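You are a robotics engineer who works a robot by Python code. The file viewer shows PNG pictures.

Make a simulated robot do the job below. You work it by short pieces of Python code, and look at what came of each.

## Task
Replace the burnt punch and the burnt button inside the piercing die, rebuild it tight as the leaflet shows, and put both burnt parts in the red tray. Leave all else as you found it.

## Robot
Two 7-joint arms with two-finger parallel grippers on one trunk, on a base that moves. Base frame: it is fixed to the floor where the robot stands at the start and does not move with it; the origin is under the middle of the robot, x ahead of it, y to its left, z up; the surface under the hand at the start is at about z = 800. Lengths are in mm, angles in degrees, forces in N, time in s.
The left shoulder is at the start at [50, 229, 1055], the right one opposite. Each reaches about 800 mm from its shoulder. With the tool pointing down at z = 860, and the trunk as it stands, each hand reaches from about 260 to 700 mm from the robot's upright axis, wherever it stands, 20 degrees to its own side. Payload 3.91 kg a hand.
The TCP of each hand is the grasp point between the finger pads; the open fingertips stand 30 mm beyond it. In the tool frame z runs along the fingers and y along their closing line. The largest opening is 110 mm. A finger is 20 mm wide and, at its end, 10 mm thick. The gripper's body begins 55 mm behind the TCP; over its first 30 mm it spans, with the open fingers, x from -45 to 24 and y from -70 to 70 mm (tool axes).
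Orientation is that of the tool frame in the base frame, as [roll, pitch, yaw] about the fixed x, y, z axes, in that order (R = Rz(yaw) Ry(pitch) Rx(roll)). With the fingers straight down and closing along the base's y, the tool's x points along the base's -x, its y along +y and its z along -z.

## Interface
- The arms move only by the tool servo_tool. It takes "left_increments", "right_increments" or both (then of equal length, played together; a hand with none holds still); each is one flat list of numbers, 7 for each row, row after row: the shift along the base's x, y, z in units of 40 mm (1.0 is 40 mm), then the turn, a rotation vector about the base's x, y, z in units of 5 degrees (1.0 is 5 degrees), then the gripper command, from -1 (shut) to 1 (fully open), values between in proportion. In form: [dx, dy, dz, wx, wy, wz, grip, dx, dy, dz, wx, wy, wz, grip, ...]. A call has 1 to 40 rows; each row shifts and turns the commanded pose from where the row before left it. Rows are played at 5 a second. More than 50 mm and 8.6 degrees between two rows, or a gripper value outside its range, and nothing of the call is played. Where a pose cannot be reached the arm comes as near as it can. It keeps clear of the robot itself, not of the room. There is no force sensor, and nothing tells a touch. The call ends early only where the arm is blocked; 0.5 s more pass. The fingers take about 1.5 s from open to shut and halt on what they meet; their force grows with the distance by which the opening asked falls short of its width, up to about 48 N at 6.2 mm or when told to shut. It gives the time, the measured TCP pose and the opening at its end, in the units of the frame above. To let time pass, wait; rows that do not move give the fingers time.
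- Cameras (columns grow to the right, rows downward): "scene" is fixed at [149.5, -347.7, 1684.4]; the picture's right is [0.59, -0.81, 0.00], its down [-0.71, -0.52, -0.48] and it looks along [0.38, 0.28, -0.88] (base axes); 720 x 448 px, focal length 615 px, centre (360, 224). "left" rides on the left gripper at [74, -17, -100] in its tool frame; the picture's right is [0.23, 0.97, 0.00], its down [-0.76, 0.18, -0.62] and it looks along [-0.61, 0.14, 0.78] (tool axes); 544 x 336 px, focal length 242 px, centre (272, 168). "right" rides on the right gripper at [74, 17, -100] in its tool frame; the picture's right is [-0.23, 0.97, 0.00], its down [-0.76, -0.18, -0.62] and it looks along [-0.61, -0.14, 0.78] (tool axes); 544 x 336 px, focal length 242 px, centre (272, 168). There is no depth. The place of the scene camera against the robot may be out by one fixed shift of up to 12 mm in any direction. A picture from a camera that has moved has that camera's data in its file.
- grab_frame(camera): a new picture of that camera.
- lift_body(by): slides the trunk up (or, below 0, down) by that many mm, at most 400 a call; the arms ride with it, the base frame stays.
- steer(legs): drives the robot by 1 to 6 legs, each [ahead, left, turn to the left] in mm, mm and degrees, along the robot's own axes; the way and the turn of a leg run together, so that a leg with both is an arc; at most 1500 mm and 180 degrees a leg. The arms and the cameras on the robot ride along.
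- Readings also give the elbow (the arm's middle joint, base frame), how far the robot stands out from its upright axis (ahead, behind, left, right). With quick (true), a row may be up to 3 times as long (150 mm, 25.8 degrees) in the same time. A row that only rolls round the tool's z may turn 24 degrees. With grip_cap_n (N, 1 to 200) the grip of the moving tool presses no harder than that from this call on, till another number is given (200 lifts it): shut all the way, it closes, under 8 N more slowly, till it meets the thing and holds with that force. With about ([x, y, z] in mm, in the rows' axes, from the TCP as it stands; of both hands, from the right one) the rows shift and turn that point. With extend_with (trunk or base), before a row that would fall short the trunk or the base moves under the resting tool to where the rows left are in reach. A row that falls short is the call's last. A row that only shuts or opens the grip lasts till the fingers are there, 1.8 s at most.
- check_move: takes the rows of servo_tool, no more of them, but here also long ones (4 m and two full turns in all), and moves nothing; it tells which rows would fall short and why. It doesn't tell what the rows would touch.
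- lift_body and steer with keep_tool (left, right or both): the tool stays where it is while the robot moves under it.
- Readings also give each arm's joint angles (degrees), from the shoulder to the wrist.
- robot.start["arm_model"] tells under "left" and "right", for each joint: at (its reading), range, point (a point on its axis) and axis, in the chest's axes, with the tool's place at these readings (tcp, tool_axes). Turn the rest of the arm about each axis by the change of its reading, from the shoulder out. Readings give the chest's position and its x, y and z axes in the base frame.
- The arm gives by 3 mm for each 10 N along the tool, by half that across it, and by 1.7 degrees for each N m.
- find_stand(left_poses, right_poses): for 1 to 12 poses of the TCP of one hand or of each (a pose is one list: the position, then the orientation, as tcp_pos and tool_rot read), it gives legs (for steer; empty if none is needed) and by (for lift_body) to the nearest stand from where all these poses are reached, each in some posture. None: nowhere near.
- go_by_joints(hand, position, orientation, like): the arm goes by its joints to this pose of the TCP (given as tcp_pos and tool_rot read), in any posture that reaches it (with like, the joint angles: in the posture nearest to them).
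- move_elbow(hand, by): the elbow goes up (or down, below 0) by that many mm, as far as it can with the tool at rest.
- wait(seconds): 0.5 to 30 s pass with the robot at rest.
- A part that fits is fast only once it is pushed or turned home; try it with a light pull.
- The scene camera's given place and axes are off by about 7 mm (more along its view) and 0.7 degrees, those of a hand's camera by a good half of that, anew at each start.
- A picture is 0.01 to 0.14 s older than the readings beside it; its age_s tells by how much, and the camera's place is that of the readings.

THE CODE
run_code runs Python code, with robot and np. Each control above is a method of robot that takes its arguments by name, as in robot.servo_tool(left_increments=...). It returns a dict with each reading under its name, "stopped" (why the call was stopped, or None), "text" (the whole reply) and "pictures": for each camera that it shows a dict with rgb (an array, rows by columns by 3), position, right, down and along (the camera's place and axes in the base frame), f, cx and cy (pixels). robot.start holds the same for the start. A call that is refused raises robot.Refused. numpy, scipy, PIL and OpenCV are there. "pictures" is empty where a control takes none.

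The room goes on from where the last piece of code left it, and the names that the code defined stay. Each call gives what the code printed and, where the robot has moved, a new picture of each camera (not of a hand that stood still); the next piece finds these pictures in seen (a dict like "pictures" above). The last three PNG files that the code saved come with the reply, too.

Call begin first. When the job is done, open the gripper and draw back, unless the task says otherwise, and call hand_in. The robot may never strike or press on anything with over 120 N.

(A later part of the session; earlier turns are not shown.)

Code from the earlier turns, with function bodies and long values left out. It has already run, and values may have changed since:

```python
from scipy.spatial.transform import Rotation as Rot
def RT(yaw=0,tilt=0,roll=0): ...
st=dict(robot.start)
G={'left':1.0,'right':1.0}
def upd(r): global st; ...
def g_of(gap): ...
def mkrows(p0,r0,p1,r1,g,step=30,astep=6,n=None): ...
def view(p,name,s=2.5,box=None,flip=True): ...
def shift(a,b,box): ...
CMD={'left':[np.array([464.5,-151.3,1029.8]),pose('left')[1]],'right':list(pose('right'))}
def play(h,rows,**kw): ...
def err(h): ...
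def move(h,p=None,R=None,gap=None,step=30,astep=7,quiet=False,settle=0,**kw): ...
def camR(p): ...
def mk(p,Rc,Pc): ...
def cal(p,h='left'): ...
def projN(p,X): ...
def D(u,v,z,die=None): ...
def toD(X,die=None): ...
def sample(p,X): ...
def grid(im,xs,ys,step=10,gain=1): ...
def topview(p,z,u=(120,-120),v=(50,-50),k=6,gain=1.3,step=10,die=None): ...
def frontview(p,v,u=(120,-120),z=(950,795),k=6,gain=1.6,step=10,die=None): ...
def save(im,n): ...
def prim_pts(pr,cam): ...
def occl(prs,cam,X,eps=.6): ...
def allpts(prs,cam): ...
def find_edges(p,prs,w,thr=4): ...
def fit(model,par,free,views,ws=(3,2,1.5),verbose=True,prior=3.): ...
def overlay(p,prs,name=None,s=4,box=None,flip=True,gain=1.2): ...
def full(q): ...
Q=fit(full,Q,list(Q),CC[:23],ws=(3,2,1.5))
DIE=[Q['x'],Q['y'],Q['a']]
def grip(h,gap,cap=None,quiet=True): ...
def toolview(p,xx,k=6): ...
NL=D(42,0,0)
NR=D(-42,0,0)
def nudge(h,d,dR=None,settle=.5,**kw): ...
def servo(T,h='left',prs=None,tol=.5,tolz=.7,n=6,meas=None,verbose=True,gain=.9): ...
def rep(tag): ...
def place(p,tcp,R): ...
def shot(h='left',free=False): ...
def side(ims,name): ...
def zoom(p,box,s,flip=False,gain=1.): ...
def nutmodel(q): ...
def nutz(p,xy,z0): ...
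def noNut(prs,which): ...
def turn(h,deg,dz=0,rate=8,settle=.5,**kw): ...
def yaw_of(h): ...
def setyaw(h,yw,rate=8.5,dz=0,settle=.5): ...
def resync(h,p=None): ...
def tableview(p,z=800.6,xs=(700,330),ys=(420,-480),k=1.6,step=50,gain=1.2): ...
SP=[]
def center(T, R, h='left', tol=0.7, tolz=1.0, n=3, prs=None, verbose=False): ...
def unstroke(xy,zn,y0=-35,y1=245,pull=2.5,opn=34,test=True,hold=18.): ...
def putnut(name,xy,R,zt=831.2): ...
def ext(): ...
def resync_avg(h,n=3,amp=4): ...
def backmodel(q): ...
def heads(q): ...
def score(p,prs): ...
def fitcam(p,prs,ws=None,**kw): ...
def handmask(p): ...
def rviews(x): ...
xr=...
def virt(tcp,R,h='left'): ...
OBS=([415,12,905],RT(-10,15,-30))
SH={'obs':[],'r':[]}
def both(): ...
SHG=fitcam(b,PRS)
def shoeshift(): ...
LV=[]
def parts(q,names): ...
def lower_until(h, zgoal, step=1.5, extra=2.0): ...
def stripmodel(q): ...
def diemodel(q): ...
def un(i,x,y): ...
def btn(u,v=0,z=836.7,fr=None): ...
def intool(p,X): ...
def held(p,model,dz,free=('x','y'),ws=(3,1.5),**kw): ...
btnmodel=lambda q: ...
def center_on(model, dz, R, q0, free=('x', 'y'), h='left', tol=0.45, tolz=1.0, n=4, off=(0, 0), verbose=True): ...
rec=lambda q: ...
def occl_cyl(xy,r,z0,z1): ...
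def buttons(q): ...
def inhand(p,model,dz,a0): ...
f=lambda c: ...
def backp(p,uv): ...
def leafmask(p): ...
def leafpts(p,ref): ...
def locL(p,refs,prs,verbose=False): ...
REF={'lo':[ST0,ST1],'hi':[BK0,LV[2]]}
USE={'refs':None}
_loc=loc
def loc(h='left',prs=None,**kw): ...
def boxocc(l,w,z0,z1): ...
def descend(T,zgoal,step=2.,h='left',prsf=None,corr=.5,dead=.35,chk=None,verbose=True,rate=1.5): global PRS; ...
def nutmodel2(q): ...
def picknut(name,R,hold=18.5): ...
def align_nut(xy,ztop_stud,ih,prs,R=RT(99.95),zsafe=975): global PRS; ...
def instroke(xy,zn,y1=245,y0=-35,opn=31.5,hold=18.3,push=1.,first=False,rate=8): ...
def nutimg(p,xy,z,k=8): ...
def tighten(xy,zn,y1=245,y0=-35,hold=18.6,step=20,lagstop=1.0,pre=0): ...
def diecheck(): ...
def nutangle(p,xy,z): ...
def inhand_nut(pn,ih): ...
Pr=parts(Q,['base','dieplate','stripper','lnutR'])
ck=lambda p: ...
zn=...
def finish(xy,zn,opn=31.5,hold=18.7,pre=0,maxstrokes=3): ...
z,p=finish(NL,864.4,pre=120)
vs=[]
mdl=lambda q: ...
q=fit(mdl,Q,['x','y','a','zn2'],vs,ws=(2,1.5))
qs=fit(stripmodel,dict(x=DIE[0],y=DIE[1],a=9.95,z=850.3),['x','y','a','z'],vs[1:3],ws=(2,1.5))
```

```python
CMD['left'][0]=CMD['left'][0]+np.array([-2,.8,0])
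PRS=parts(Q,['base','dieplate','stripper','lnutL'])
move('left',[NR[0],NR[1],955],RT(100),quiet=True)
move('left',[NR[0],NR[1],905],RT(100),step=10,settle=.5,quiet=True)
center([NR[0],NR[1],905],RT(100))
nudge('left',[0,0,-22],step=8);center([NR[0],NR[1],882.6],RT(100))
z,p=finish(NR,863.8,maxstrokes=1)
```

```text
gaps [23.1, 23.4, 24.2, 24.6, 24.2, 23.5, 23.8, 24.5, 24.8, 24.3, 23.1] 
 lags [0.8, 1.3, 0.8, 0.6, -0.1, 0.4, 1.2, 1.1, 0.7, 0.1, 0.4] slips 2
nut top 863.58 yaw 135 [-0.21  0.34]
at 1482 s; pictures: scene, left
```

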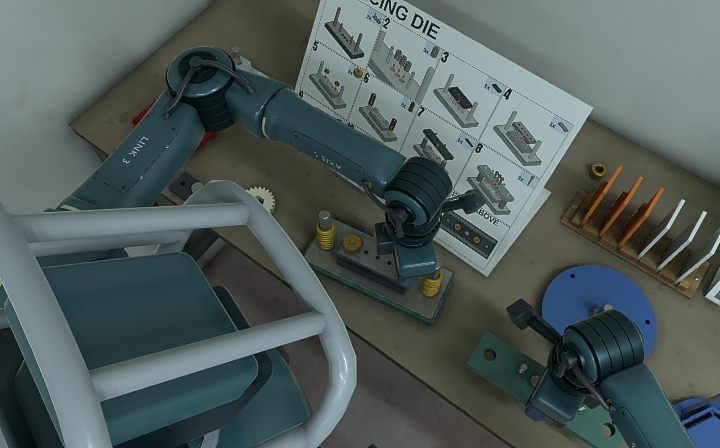

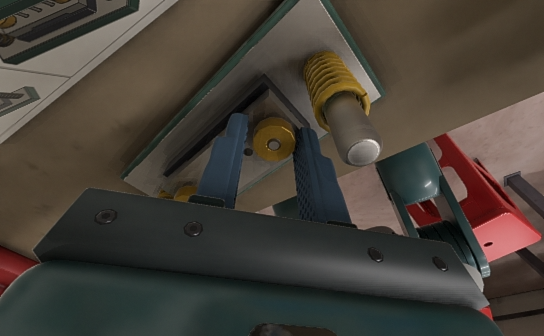

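```python
nudge('left',[0,0,95],step=15,settle=0);setyaw('left',40,settle=0)
move('left',[430,0,985],RT(10,5,-10),quiet=True);grip('left',0)
move('left',[415,30,950],OBS[1],quiet=True);move('left',*OBS,settle=.5);ext()
rv=rviews(xr);RREF=[SHG,rv[2]]
Pn=[('cyl',tuple(DIE),(0,0,1,0,1),'t')]
for p in SH['r']:
    q=locL(p,RREF,Pn);print(toD(q['tcp']),(q['R']*RT(-80.05).inv()).as_rotvec(degrees=True),q['nfit'],q['tcp']-p['tcp'])
```

```text
left cmd [415.  12. 905.] err [-0.6  0.1 -0.3] [ 0.11  0.08 -0.37] gap 0.0 q [70.4, 76.8, -66.5, 136.9, -79.3, 64.6, -137.2] t 1491.8
left extent y 421.7 elbow [219.6, 357.8, 1032.5]
[  0.06  -0.36 906.6 ] [-0.1   0.17 -0.09] (0, 119, 0.15) [-0.07  0.55  0.46]
[  0.05  -0.32 906.6 ] [-0.13  0.28 -0.09] (0, 122, 0.21) [-0.04  0.57  0.4 ]
[  0.61  -0.19 913.05] [-0.2   0.47 -0.06] (0, 121, 0.35) [ 0.13 -0.3  -0.32]
[  0.05  -0.18 922.42] [-0.19  0.45 -0.04] (0, 107, 0.3) [-0.27 -1.26  0.24]
[  0.     0.01 934.21] [-0.18  0.47 -0.04] (0, 109, 0.28) [ 0.   -0.3  -0.23]
[  0.32   1.44 938.48] [-0.13  0.23 -0.04] (0, 108, 0.27) [ 0.23 -0.09  0.23]
[  0.48   1.66 946.02] [-0.12  0.29 -0.04] (0, 111, 0.29) [0.01 0.23 0.64]
[  0.88   0.45 949.47] [-0.11  0.22 -0.03] (0, 106, 0.25) [-0.31  0.02  0.39]
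[  0.27   0.79 957.71] [-0.06  0.24  0.01] (0, 115, 0.24) [ 0.61 -0.24  0.75]
[   0.46    0.81 1007.42] [-0.07  0.25 -0.  ] (0, 84, 0.23) [-0.68 -0.44 -0.05]
at 1492 s; pictures: scene, left
```

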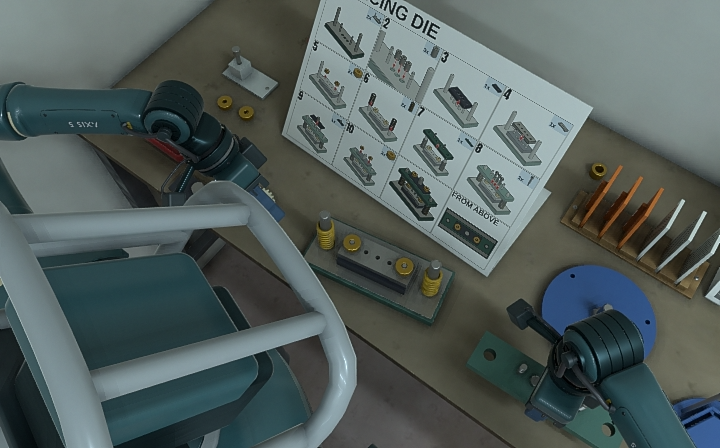

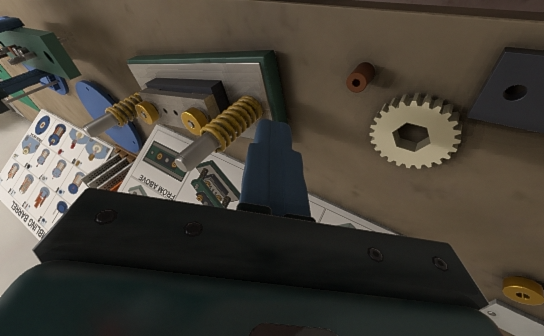

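```python
SHR=[locL(p,RREF,Pn) for p in SH['r']]
RREF2=[SHG,SHR[4],SHR[7]]
def loc(h='left',prs=None,**kw):
    if h=='right': return locL(shot(h),RREF2,Pn)
    if USE['refs']: return locL(shot(h),USE['refs'],prs or PRS)
    return _loc(h,prs,**kw)
RS=Rot.from_rotvec([-.1,.2,-.07],degrees=True)*RT(-80.05);TSH=D(.1,-.2,0)
resync('right')
move('right',[437,-435,1010],RT(-88),step=10,settle=.5)
move('right',[TSH[0],TSH[1],1010],RS,step=12,astep=3,settle=.5)
move('right',[TSH[0],TSH[1],960],RS,step=5,settle=.5)
p=center([TSH[0],TSH[1],960],RS,'right',tol=.6,verbose=True)
nudge('right',[0,0,-16],step=3)
p=center([TSH[0],TSH[1],943],RS,'right',tol=.4,n=6,verbose=True)
print(shoeshift());a=shot('left')
side([zoom(v,(30,50,300,215),3,True,1.3) for v in (a,SH['obs'][6])],'a.png')
```

```text
right cmd [ 437. -435. 1010.] err [ 2.1 -0.5  0.4] [-0.2   0.09 -0.1 ] gap 53.9 q [114.7, 65.5, -88.7, 120.7, -68.6, 105.1, -33.3] t 1495.7
right cmd [ 463.4  -150.31 1010.  ] err [2.2  2.31 2.2 ] [ 0.12 -0.3  -0.18] gap 53.9 q [112.5, 12.9, -88.1, 96.5, -67.4, 94.1, -14.6] t 1501.4
right cmd [ 463.4  -150.31  960.  ] err [0.8  1.41 0.5 ] [ 0.1  -0.2  -0.18] gap 53.9 q [107.9, 13.5, -91.6, 100.3, -72.4, 89.4, -12.9] t 1504.3
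  e [-0.85 -0.59 -0.63] [-0.08  0.13  0.18] (0, 192, 0.09)
  e [-0.42  0.15  0.12] [-0.09  0.2   0.13] (0, 192, 0.1)
  e [ 0.09 -0.18 -0.18] [-0.11  0.17  0.15] (0, 187, 0.08)
(array([-0.3 , -0.43], dtype=float32), 53.9)
at 1507 s; pictures: scene, right, a.png
```

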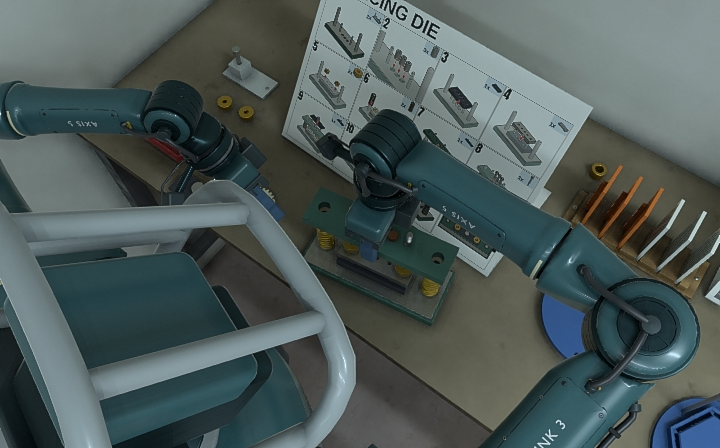

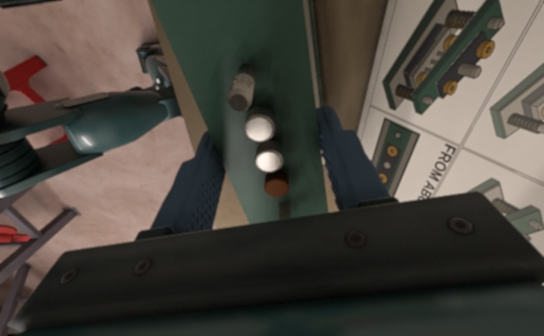

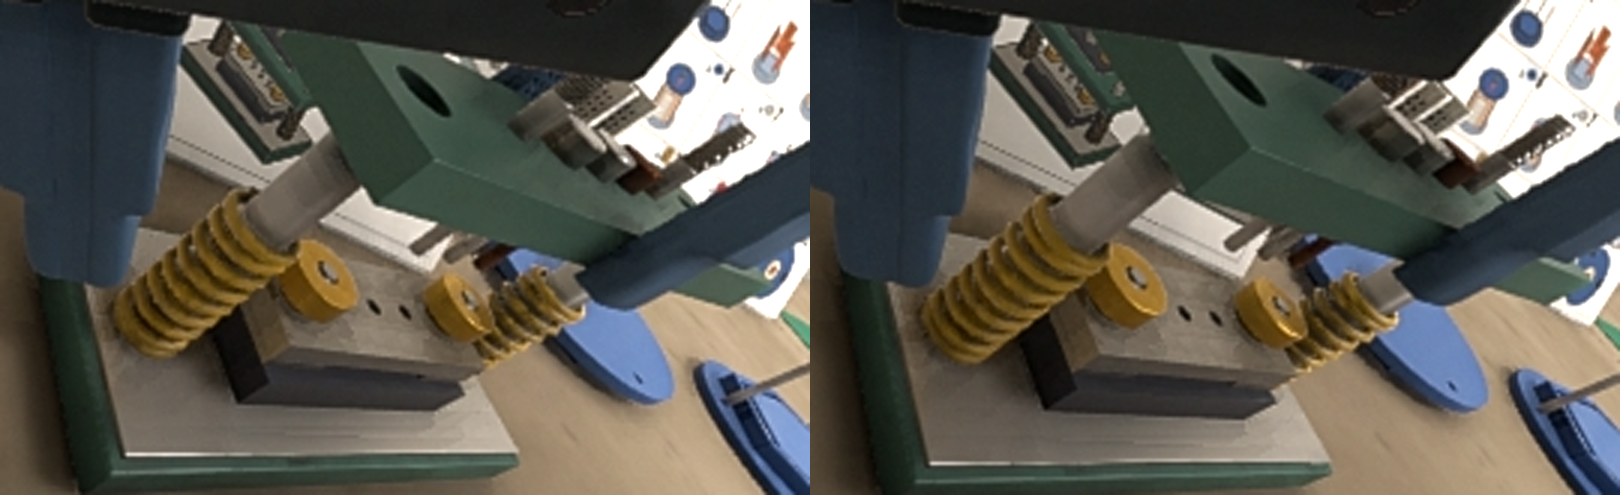

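```python
ck=lambda p:shift(SH['r'][0],p,(222,70,295,200))
lg=descend(TSH,932,1.6,h='right',chk=ck)
a1=shot('left')
if lg[-1]['tcp'][2]<933.5: lg+=descend(TSH,918,3,h='right',chk=ck)
a=shot('left')
side([zoom(v,(30,50,300,215),3,True,1.3) for v in (a1,a)],'a.png')
```

```text
[ -0.35   0.01 941.74] (0, 204, 0.07) [-0.3  -0.43]
   [ -0.43   0.79 940.25] (0, 205, 0.07) [-0.28 -0.43]
   [ -0.29  -0.38 938.31] (0, 196, 0.07) [-0.28 -0.42]
   [ -0.26   0.16 937.6 ] (0, 203, 0.07) [-0.26 -0.41]
   [  0.59   0.05 935.93] (0, 214, 0.07) [-0.26 -0.43]
   [  0.15  -0.36 933.72] (0, 204, 0.08) [-0.27 -0.44]
   [  0.25  -0.13 932.17] (0, 195, 0.08) [-0.26 -0.41]
   [  0.29  -0.03 929.24] (0, 218, 0.09) [-0.25 -0.44]
   [  0.09  -0.01 926.02] (0, 202, 0.09) [-0.27 -0.41]
   [  0.1    0.01 923.7 ] (0, 217, 0.09) [-0.28 -0.43]
   [ -0.03   0.01 920.78] (0, 203, 0.09) [-0.28 -0.41]
   [  0.1   -0.03 918.41] (0, 213, 0.1) [-0.25 -0.43]
at 1521 s; pictures: scene, right, a.png
```

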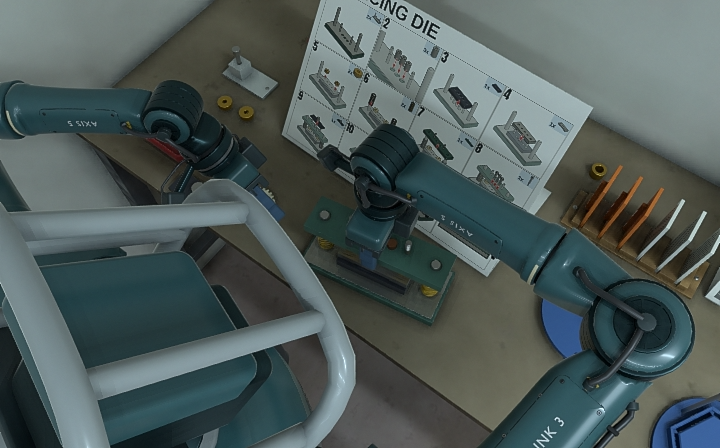

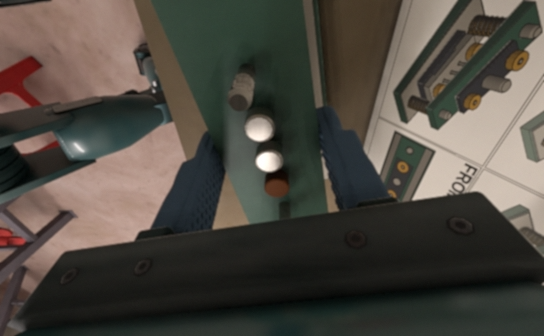

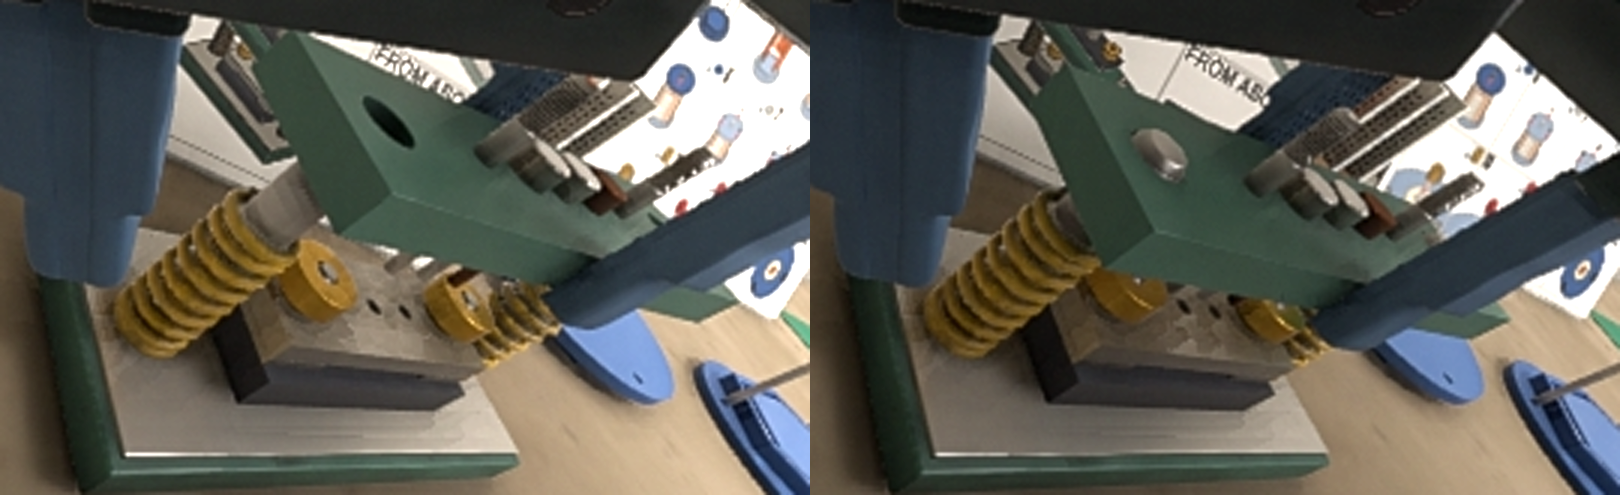

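```python
lg=descend(TSH,905,2,h='right',chk=ck)
a=shot('left')
side([zoom(v,(30,50,300,215),3,True,1.3) for v in (a,SH['obs'][0])],'a.png')
side([zoom(v,(200,50,340,215),4,True,1.3) for v in (lg[-1],SH['r'][0])],'b.png')
```

```text
[ -0.06   0.01 915.89] (0, 209, 0.1) [-0.25 -0.38]
   [  0.01   0.05 913.63] (0, 210, 0.11) [-0.25 -0.42]
   [ -0.01   0.04 911.34] (0, 207, 0.12) [-0.26 -0.42]
   [  0.15  -0.03 909.48] (0, 209, 0.12) [-0.22 -0.4 ]
   [ -0.02  -0.   907.87] (0, 209, 0.13) [-0.27 -0.4 ]
   [ -0.01   0.   906.41] (0, 202, 0.15) [-0.25 -0.37]
   [ -0.02   0.02 906.39] (0, 203, 0.14) [-0.22 -0.4 ]
   [ -0.07  -0.11 906.39] (0, 211, 0.13) [-0.25 -0.4 ]
  no longer sinking
at 1530 s; pictures: scene, right, a.png, b.png
```

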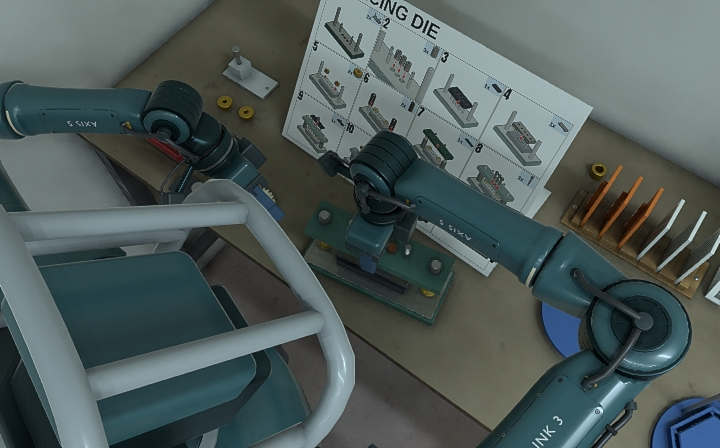

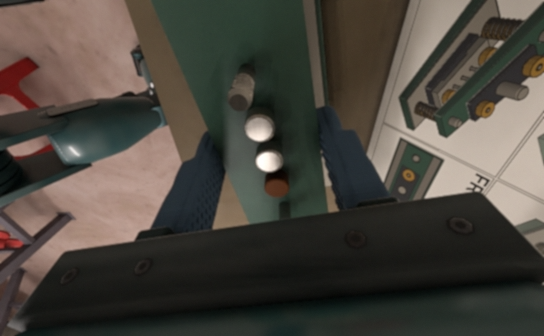

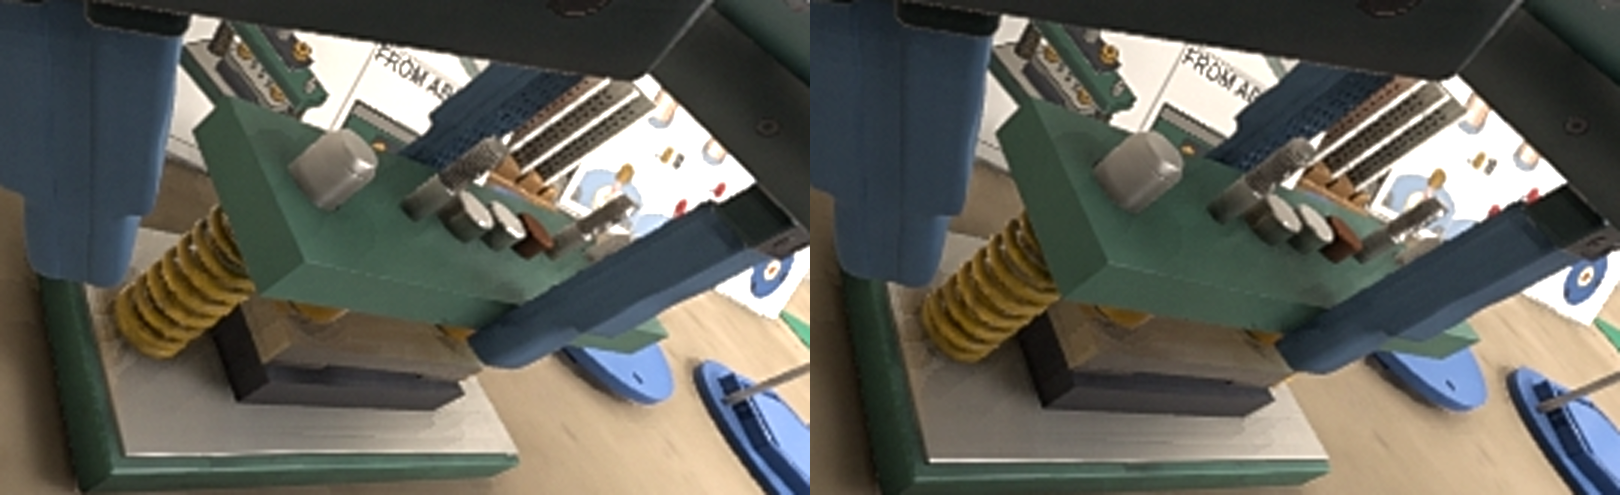

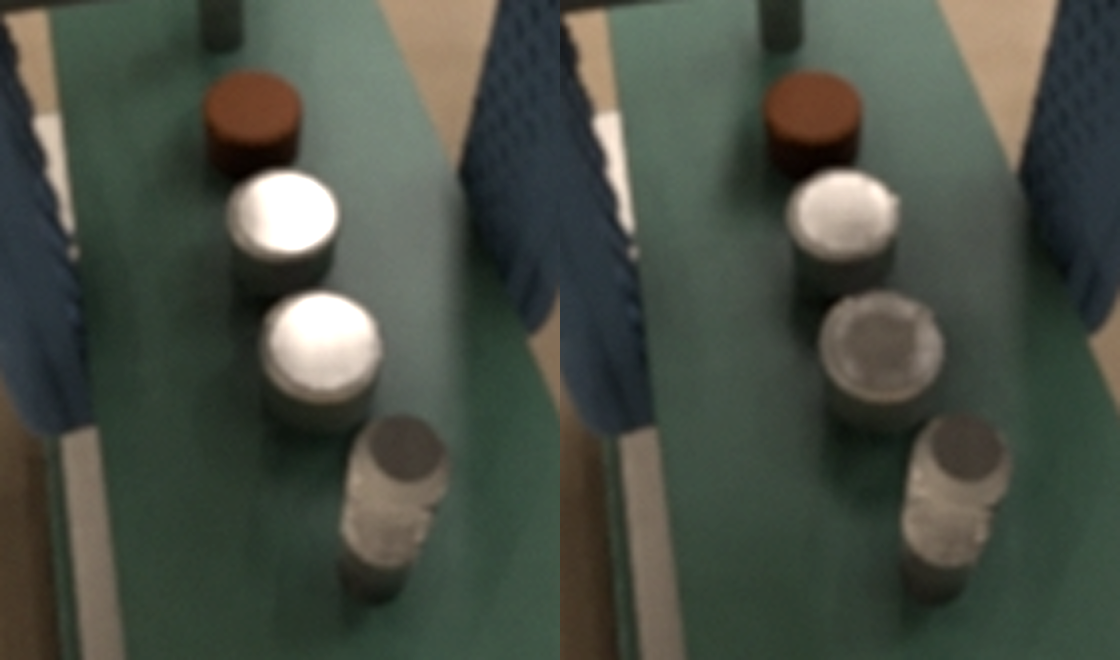

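```python
play('right',[[0,0,0,0,0,0,g_of(g)] for g in (48,51,54,57,60,64)]);grip('right',76);upd(robot.wait(seconds=.5));resync('right')
nudge('right',[0,0,100],step=12,settle=0)
move('right',[440,-470,1060],RT(-40),settle=.5)
move('left',[415,30,960],OBS[1],quiet=True);move('left',[430,0,1000],RT(20,0,0),quiet=True)
grip('left',26)
Ps=parts(Q,['base','dieplate','stripper','shoe','p0','p1','p2']);PRS=Ps
move('left',D(-19,0,990),RT(99.95),settle=.5,quiet=True)
USE['refs']=REF['hi']
p=center(D(-19,0,990),RT(99.95),verbose=True);PV=[p]
nudge('left',[0,0,-30],step=8);p=center(D(-19,0,960),RT(99.95),verbose=True);PV.append(p)
def heads(q):
    fr=tuple(DIE);P=[('box',fr,(-105,105,-27,27,880,896),'')]
    for i in range(3): P+=[('cyl',fr,(q['u%d'%i],q['v%d'%i],6.85,896,q['z']),'t')]
    for s in (1,-1): P+=[('cyl',fr,(s*42+q['su'],q['sv'],3.8,897,924),'s'),('cyl',fr,(s*42+q['su'],q['sv'],3.8,924,927),'')]
    return P
qh=dict(u0=19,v0=0,u1=0,v1=0,u2=-19,v2=0,z=904.3,su=0,sv=0)
qh=fit(heads,qh,[k for k in qh if k!='z'],PV,ws=(2,1.5))
side([overlay(v,PRS,s=4,box=(190,0,370,215)) for v in PV],'a.png')
```

```text
right cmd [ 440. -470. 1060.] err [ 1.7 -2.4 -2.1] [-0.08  0.06 -0.2 ] gap 75.6 q [115.4, 67.1, -81.5, 113.2, -66.6, 114.7, -87.4] t 1538.9
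  e [ 1.22  1.42 -0.33] [ 0.21 -0.02  0.17] (189, 143, 0.36)
  e [-0.42  0.22  0.81] [ 0.19 -0.02  0.16] (192, 141, 0.31)
  e [-0.71  0.04 -0.18] [ 0.14 -0.02  0.13] (161, 139, 0.32)
  e [-0.74  0.03 -0.18] [ 0.15 -0.02  0.13] (160, 137, 0.31)
  e [-0.03 -0.9   0.81] [0.18 0.01 0.12] (156, 143, 0.36)
  e [ 0.72 -0.33 -0.27] [ 0.19 -0.03  0.15] (161, 142, 0.37)
{'u0': 19.04, 'v0': 0.01, 'u1': 0.03, 'v1': 0.12, 'u2': -19.39, 'v2': -0.08, 'su': -1.48, 'sv': 0.64} n 198 med 0.19
at 1552 s; pictures: scene, right, left, a.png
```

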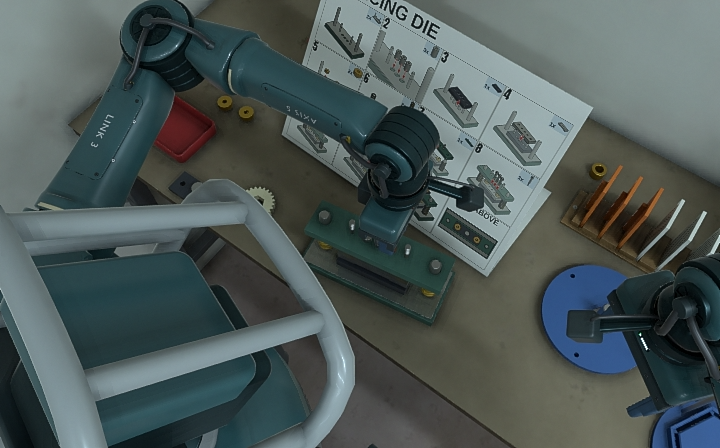

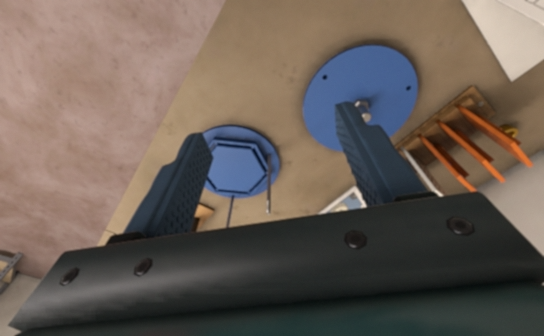

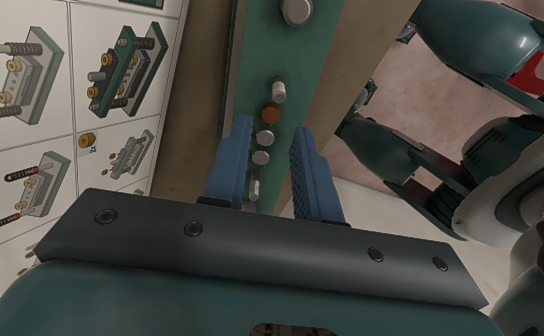

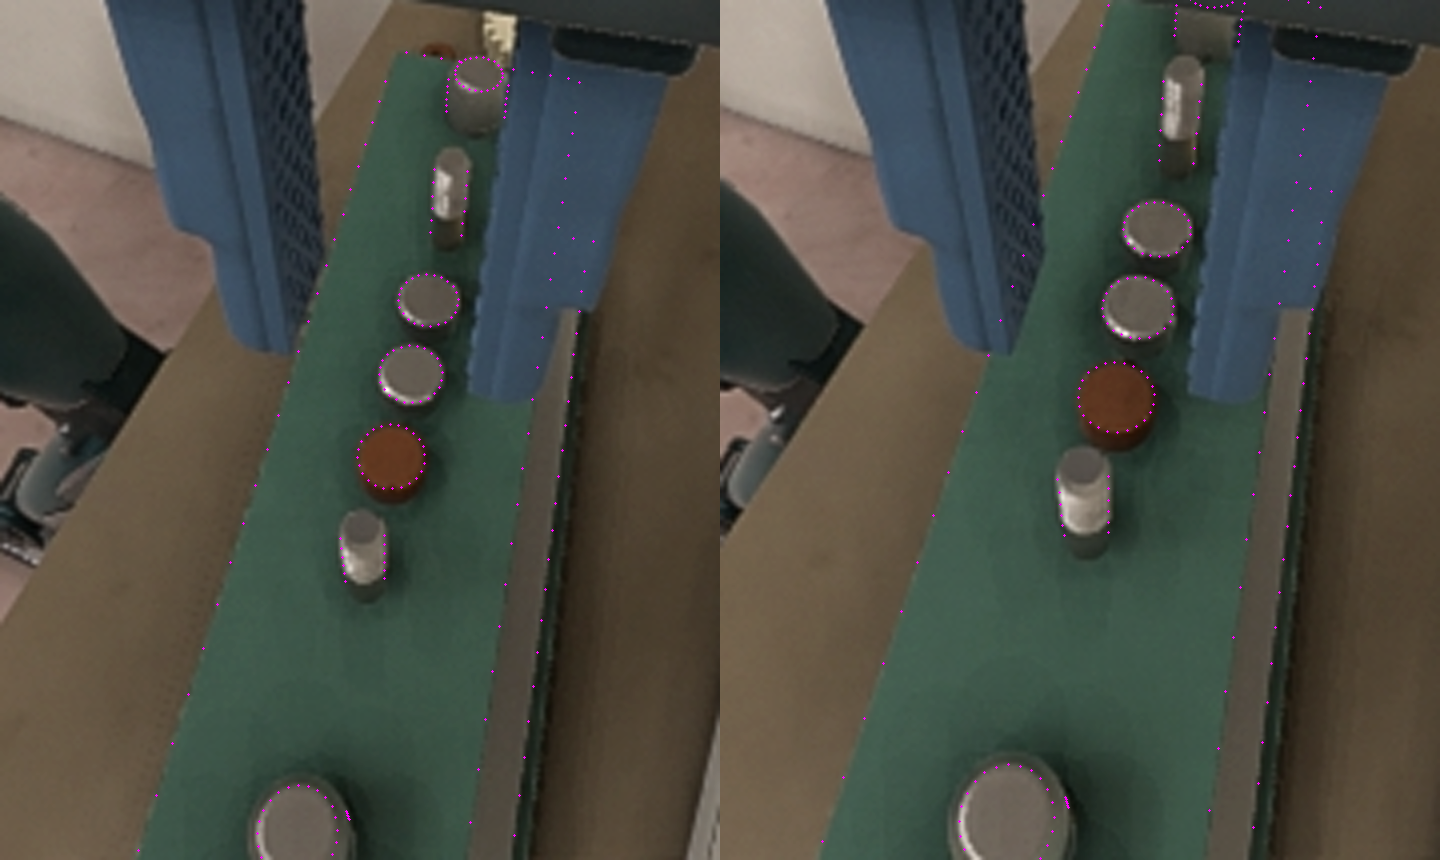

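```python
USE['refs']=None
pe_=fitcam(PV[1],Ps);print(pe_['tcp']-PV[1]['tcp']);REF['hi']=[pe_];USE['refs']=REF['hi']
TP=D(-19.2,0,0)
nudge('left',[0,0,-25],step=6);p=center([TP[0],TP[1],935],RT(99.95),tol=.6)
nudge('left',[0,0,-7.5],step=3);p=center([TP[0],TP[1],927.3],RT(99.95),tol=.45,tolz=.5,n=6,verbose=True)
print(grip('left',0,cap=25));upd(robot.wait(seconds=.5))
Ps2=parts(Q,['base','dieplate','stripper','shoe','p0','p1']);PRS=Ps2+occl_cyl(TP,7.5,896,905)
PL=[loc()];print(toD(PL[0]['tcp']))
for dz in (10,25,14,8,15):
    PRS=Ps2+occl_cyl(TP,7.5,896,CMD['left'][0][2]+dz-22)
    nudge('left',[0,0,dz],step=2);PL.append(loc());print(toD(PL[-1]['tcp']),err('left')[0])
side([zoom(p,(230,60,320,200),3,True,1.5) for p in PL],'a.png')
```

```text
[-0.06 -0.03  0.03]
  e [ 0.13  0.29 -0.06] [0.18 0.01 0.05] (145, 69, 0.05)
12.4
[-19.48  -0.07 927.59]
[-19.3    0.25 937.46] [-0.2   0.07  0.04]
[-19.45   0.04 962.07] [ 0.6  -0.33  0.24]
[-19.38   0.2  976.14] [ 1.4   1.37 -1.56]
[-19.65  -0.49 984.97] [-0.5  -0.03  0.14]
[-18.92   0.18 999.86] [-0.2   0.87  0.54]
at 1570 s; pictures: scene, left, a.png
```

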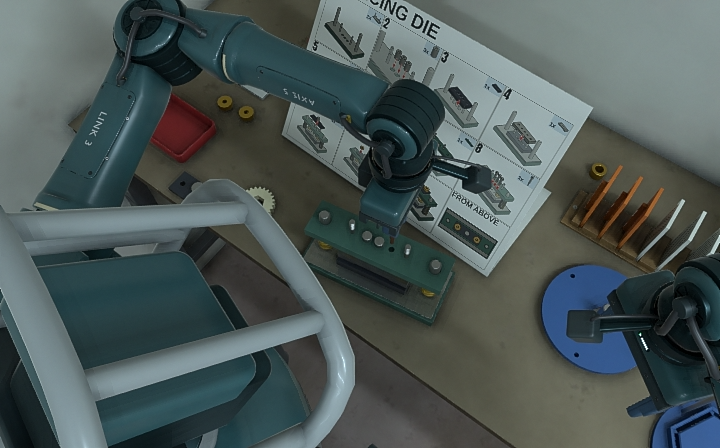

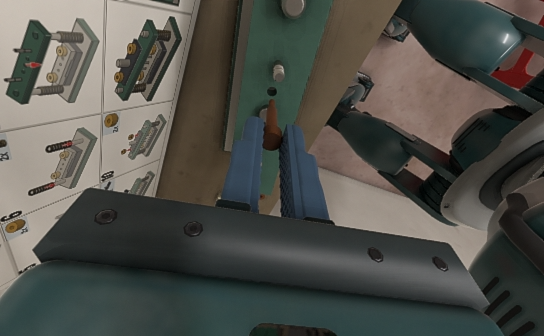

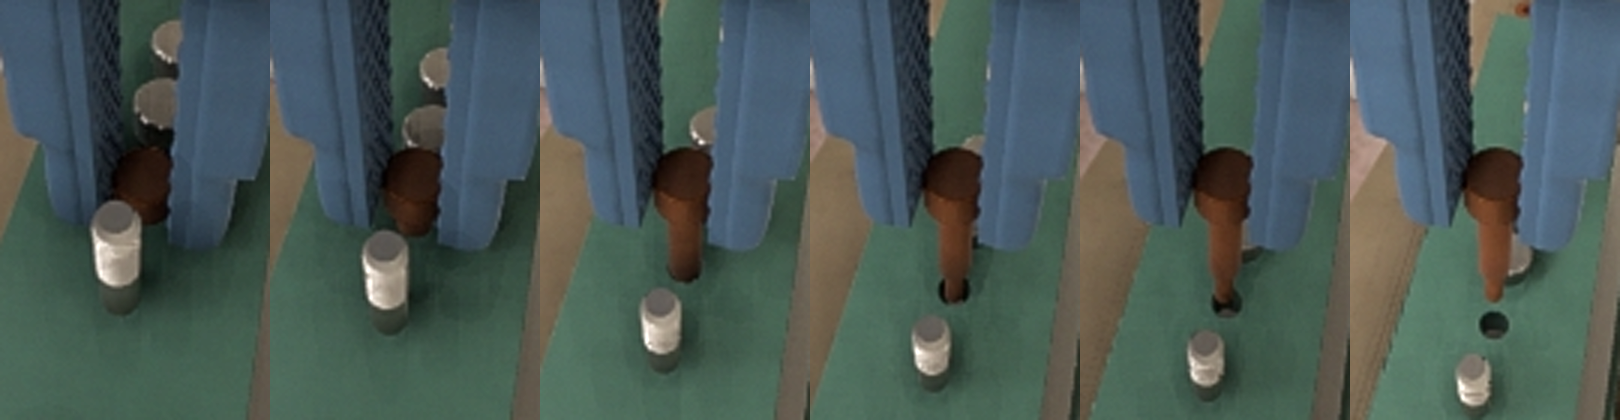

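```python
resync('left',PL[-1])
nudge('left',[0,0,35],step=10,settle=0)
move('left',[500,60,1030],RT(90),step=20,quiet=True)
move('left',[505,86,940],RT(90,-30),step=15,settle=.5);ext()
TIP=np.array([505,45,802.3]);R=RT(90,-30)
move('left',TIP-R.apply([0,0,82.8])+[0,0,6],R,step=8,settle=.5);ext()
grip('left',0,cap=8)
p=shot();print(p['tcp'],st['left_finger_gap']);view(p,'a.png',4,(170,0,380,215))
```

```text
left cmd [505.  86. 940.] err [ 0.2  0.4 -0.8] [-0.2   0.09  0.35] gap 12.3 q [92.4, 70.2, -84.0, 107.9, -62.8, 79.0, -52.7] t 1576.7
left extent y 409.1 elbow [255.3, 345.0, 1060.9]
left cmd [505.    86.4  880.01] err [-0.2  -0.4  -2.61] [-0.1   0.09 -0.05] gap 12.3 q [86.3, 70.7, -88.4, 108.4, -66.7, 71.1, -57.2] t 1579.3
left extent y 408.2 elbow [252.9, 346.8, 1047.8]
[503.26  85.75 878.26] 13.3
at 1580 s; pictures: scene, left, a.png
```

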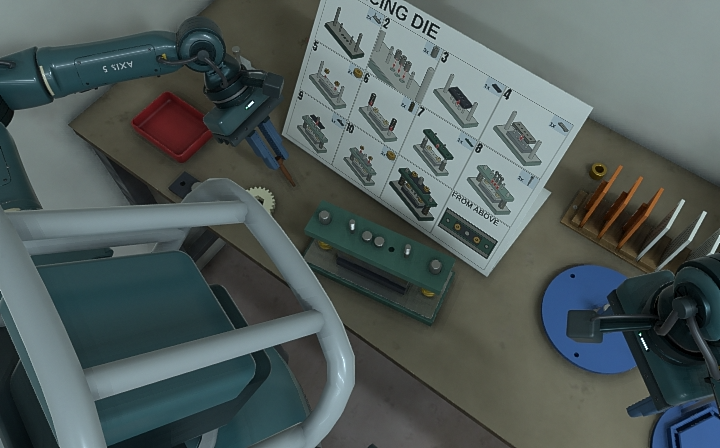

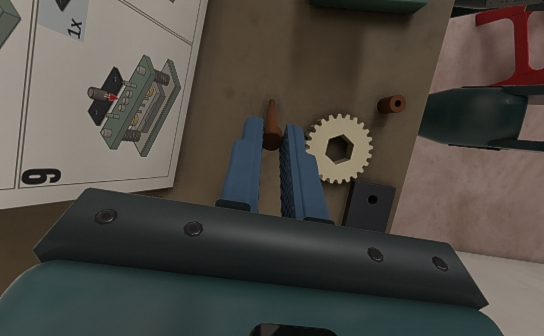

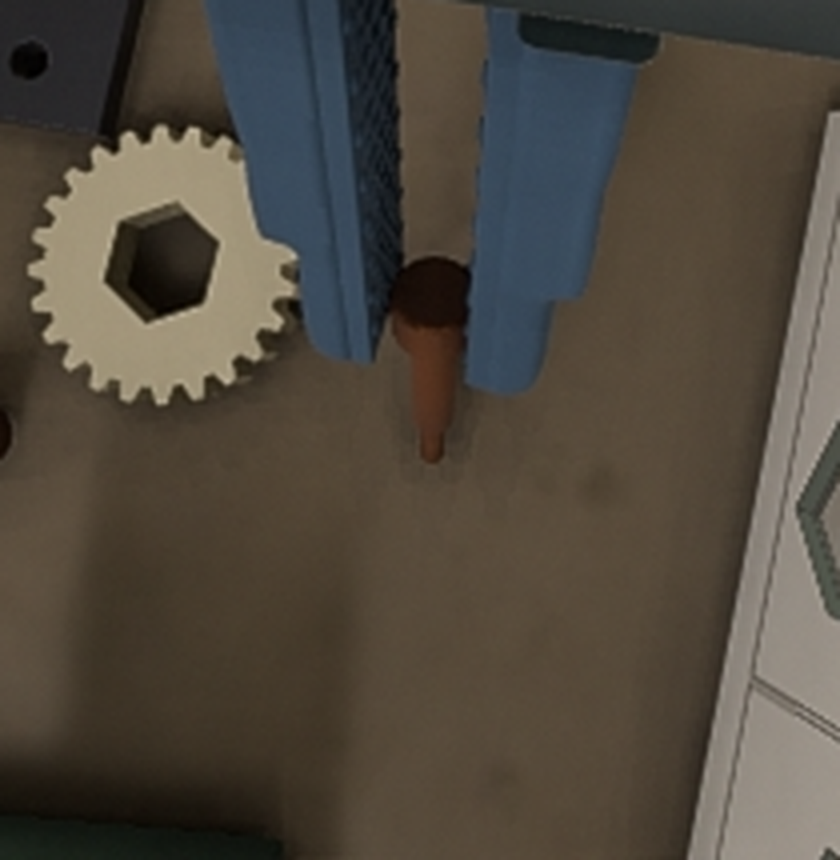

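```python
CMD['left'][0]=CMD['left'][0]+np.array([-.8,0,-1.3])
def arc(th,tilt):
    R=RT(90,tilt);pv=TIP+56.1*np.array([0,np.sin(np.radians(th)),np.cos(np.radians(th))]);return pv-R.apply([0,0,26.7]),R
move('left',*arc(30,-30),step=2,quiet=True);ims=[]
for seq in ([(34,-30),(38,-30),(42,-30),(46,-30)],[(50,-29),(54,-27),(58,-25),(62,-23),(66,-21)],[(70,-19),(74,-17),(78,-15),(81,-13)]):
    rows=[];p0,r0=CMD['left']
    for th,tl in seq:
        p1,r1=arc(th,tl);rows+=mkrows(p0,r0,p1,r1,G['left'],n=2);p0,r0=p1,r1
    play('left',rows);upd(robot.wait(seconds=.5));ims.append(shot());print(ims[-1]['tcp'],err('left')[0],st['left_finger_gap'])
side([zoom(p,(220,20,340,200),4,True,1.5) for p in ims],'a.png')
```

```text
[505.32 100.2  864.21] [ 0.9   1.4  -0.69] 13.3
[506.2  105.67 850.26] [ 1.   -0.32 -0.14] 13.4
[504.6  106.55 836.67] [ 0.2  -0.02 -0.19] 13.0
at 1589 s; pictures: scene, left, a.png
```

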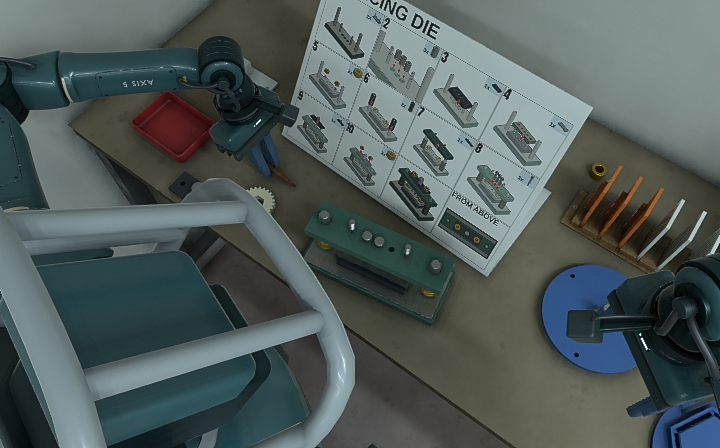

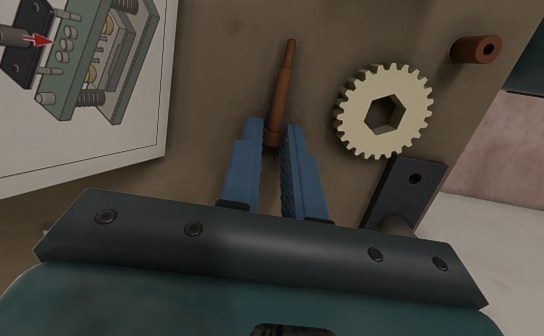

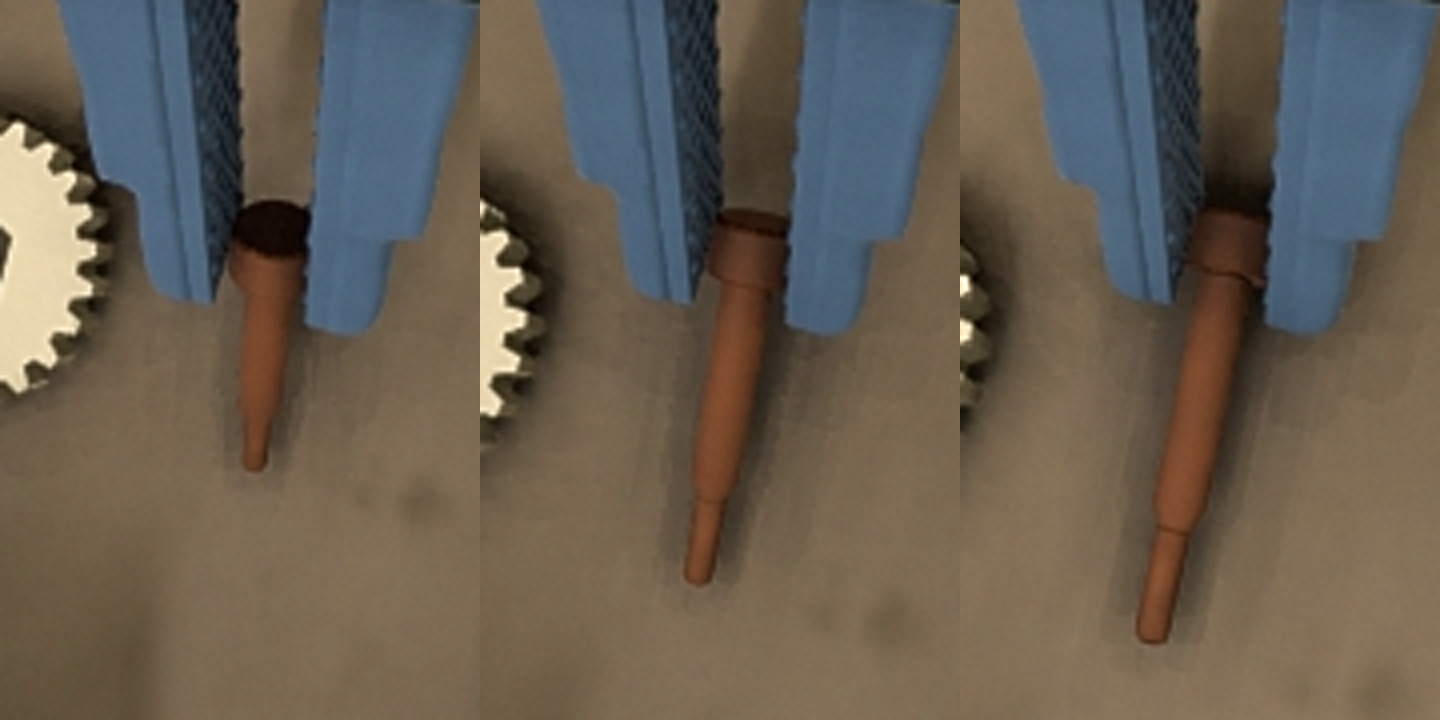

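```python
nudge('left',[0,0,-3],step=1);print(shot()['tcp'])
play('left',[[0,0,0,0,0,0,g_of(g)] for g in (10,12,13,14,15,16,17,18)],grip_cap_n=25);upd(robot.wait(seconds=1));pa=shot()
grip('left',24);upd(robot.wait(seconds=2));pb=shot()
nudge('left',[0,0,50],step=8);upd(robot.wait(seconds=2));pc=shot();resync('left',pc)
side([zoom(p,(220,20,340,200),4,True,1.5) for p in (pa,pb,pc)],'a.png')
move('left',[520,130,960],RT(85),quiet=True);grip('left',28)
move('left',[631.4,274.4,940],RT(85),settle=.5);ext();print(st['left_joint angles'])
def headmodel(q): return [('cyl',(q['x'],q['y'],0),(0,0,6.85,q['z']-8,q['z']),'ts'),('cyl',(q['x'],q['y'],0),(0,0,3.5,q['z']-30,q['z']-9),'s')]
p=shot();qp=fit(headmodel,dict(x=631.4,y=274.4,z=865.6),['x','y','z'],SP+[p],ws=(3,2,1.5))
overlay(p,headmodel(qp),'b.png',box=(205,20,335,200),s=5)
```

```text
[504.17 105.73 834.84]
left cmd [631.4 274.4 940. ] err [-1.2 -0.9 -0.7] [ 0.19 -0.12  0.2 ] gap 28.4 q [100.2, 52.4, -92.8, 61.0, -87.3, 97.6, -86.6] t 1604.1
left extent y 354.7 elbow [333.4, 296.3, 1085.7]
[100.2, 52.4, -92.8, 61.0, -87.3, 97.6, -86.6]
{'x': 631.57, 'y': 274.49, 'z': 865.68} n 195 med 0.36
at 1604 s; pictures: scene, left, a.png, b.png
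```

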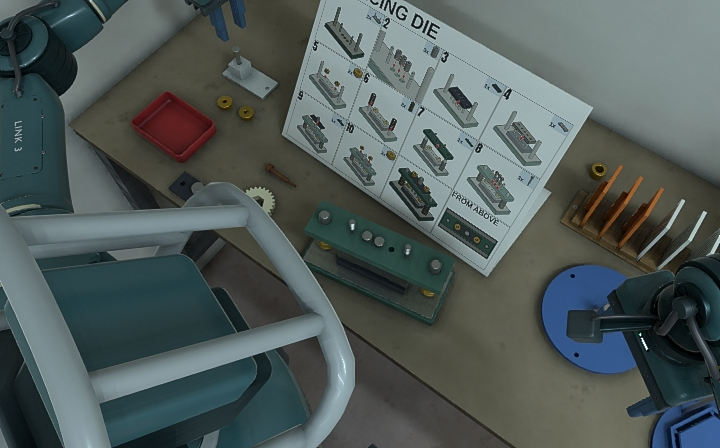

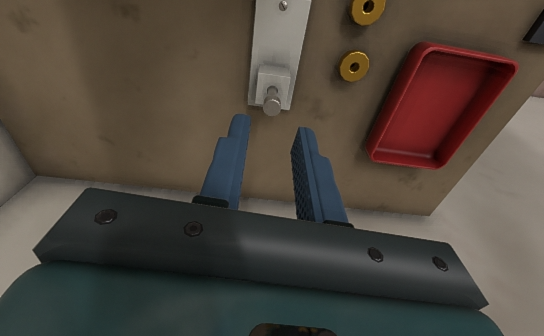

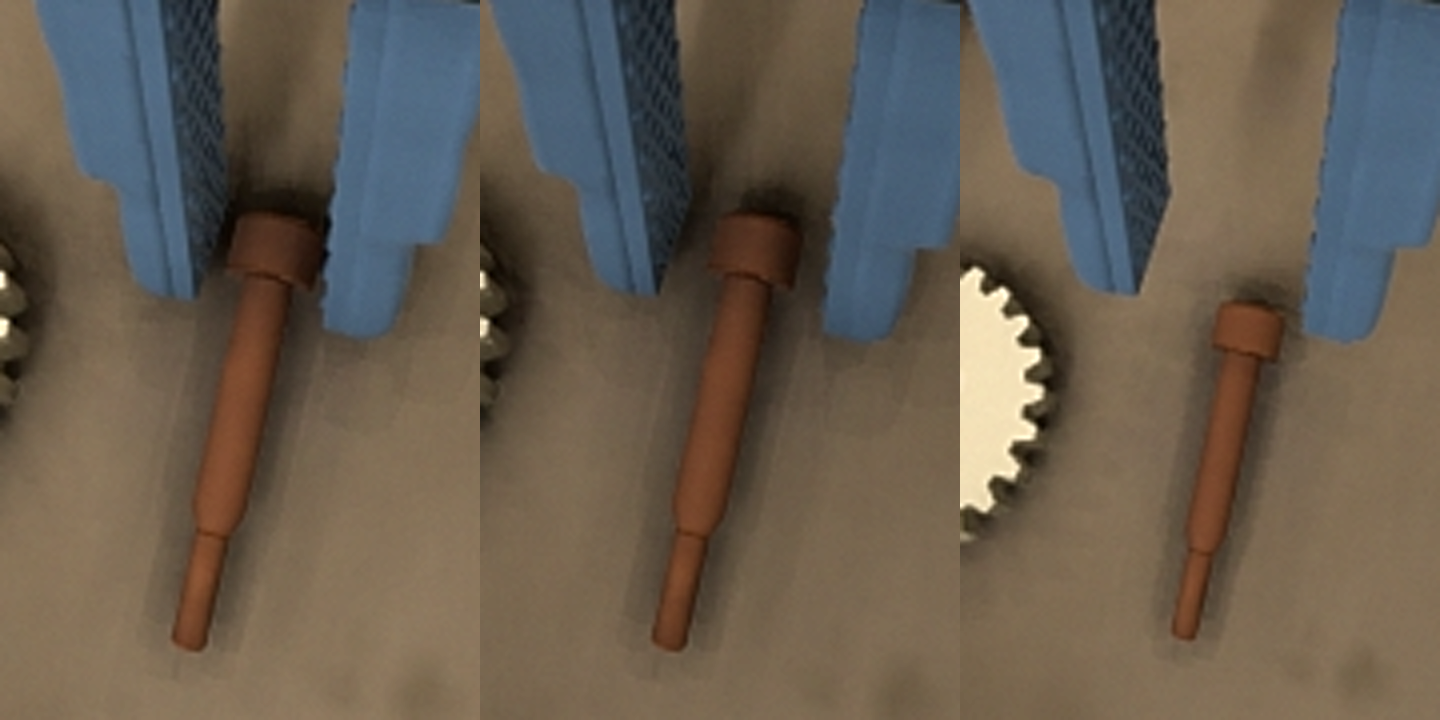

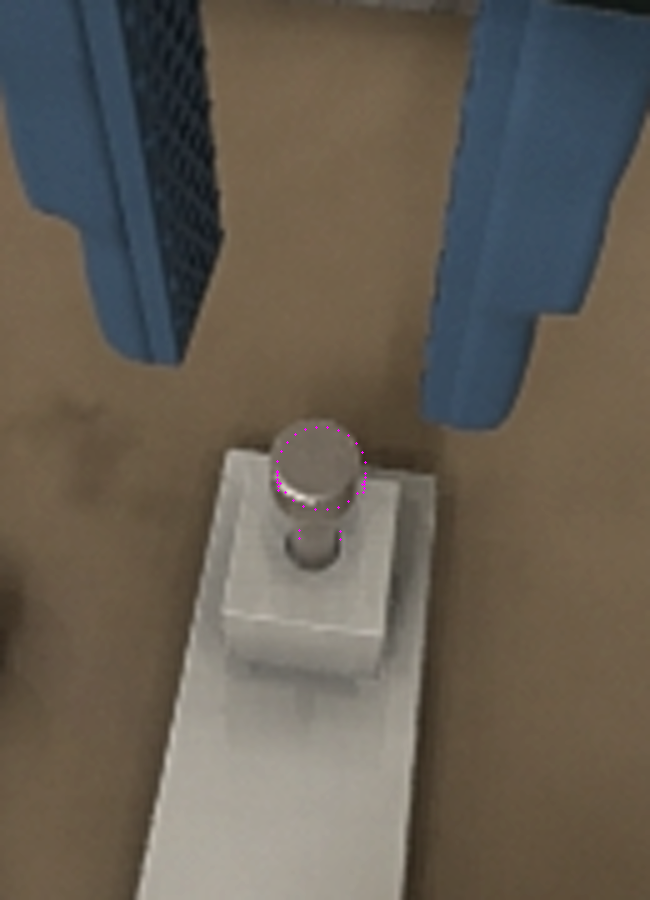

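```python
move('left',[631.6,274.5,910],RT(85),step=10,settle=.5,quiet=True)
p,q=center_on(headmodel,44.3,RT(85),qp,tol=.8,n=2)
nudge('left',[0,0,-21.3],step=6)
p,q=center_on(headmodel,23,RT(85),q,tol=.5,tolz=.7,n=5)
print(grip('left',0,cap=25));upd(robot.wait(seconds=.5));pg=shot();print(pg['tcp'])
nudge('left',[0,0,36],step=2)
nudge('left',[0,0,40],step=8);pn=shot()
side([zoom(v,(240,80,305,170),7,True,1.6) for v in (pg,pn,PL[-1])],'a.png')
```

```text
e [-1.65  1.68  0.53] [-0.17  0.09 -0.21] {'x': 631.05, 'y': 274.93}
  e [-0.33  0.35  0.22] [-0.18  0.05 -0.18] {'x': 631.46, 'y': 274.54}
  e [-0.75  0.44  0.29] [-0.15  0.11 -0.19] {'x': 631.88, 'y': 274.66}
  e [ 0.08 -0.31  0.2 ] [-0.13  0.11 -0.19] {'x': 631.8, 'y': 274.6}
12.5
[631.78 274.86 888.38]
at 1618 s; pictures: scene, left, a.png
```

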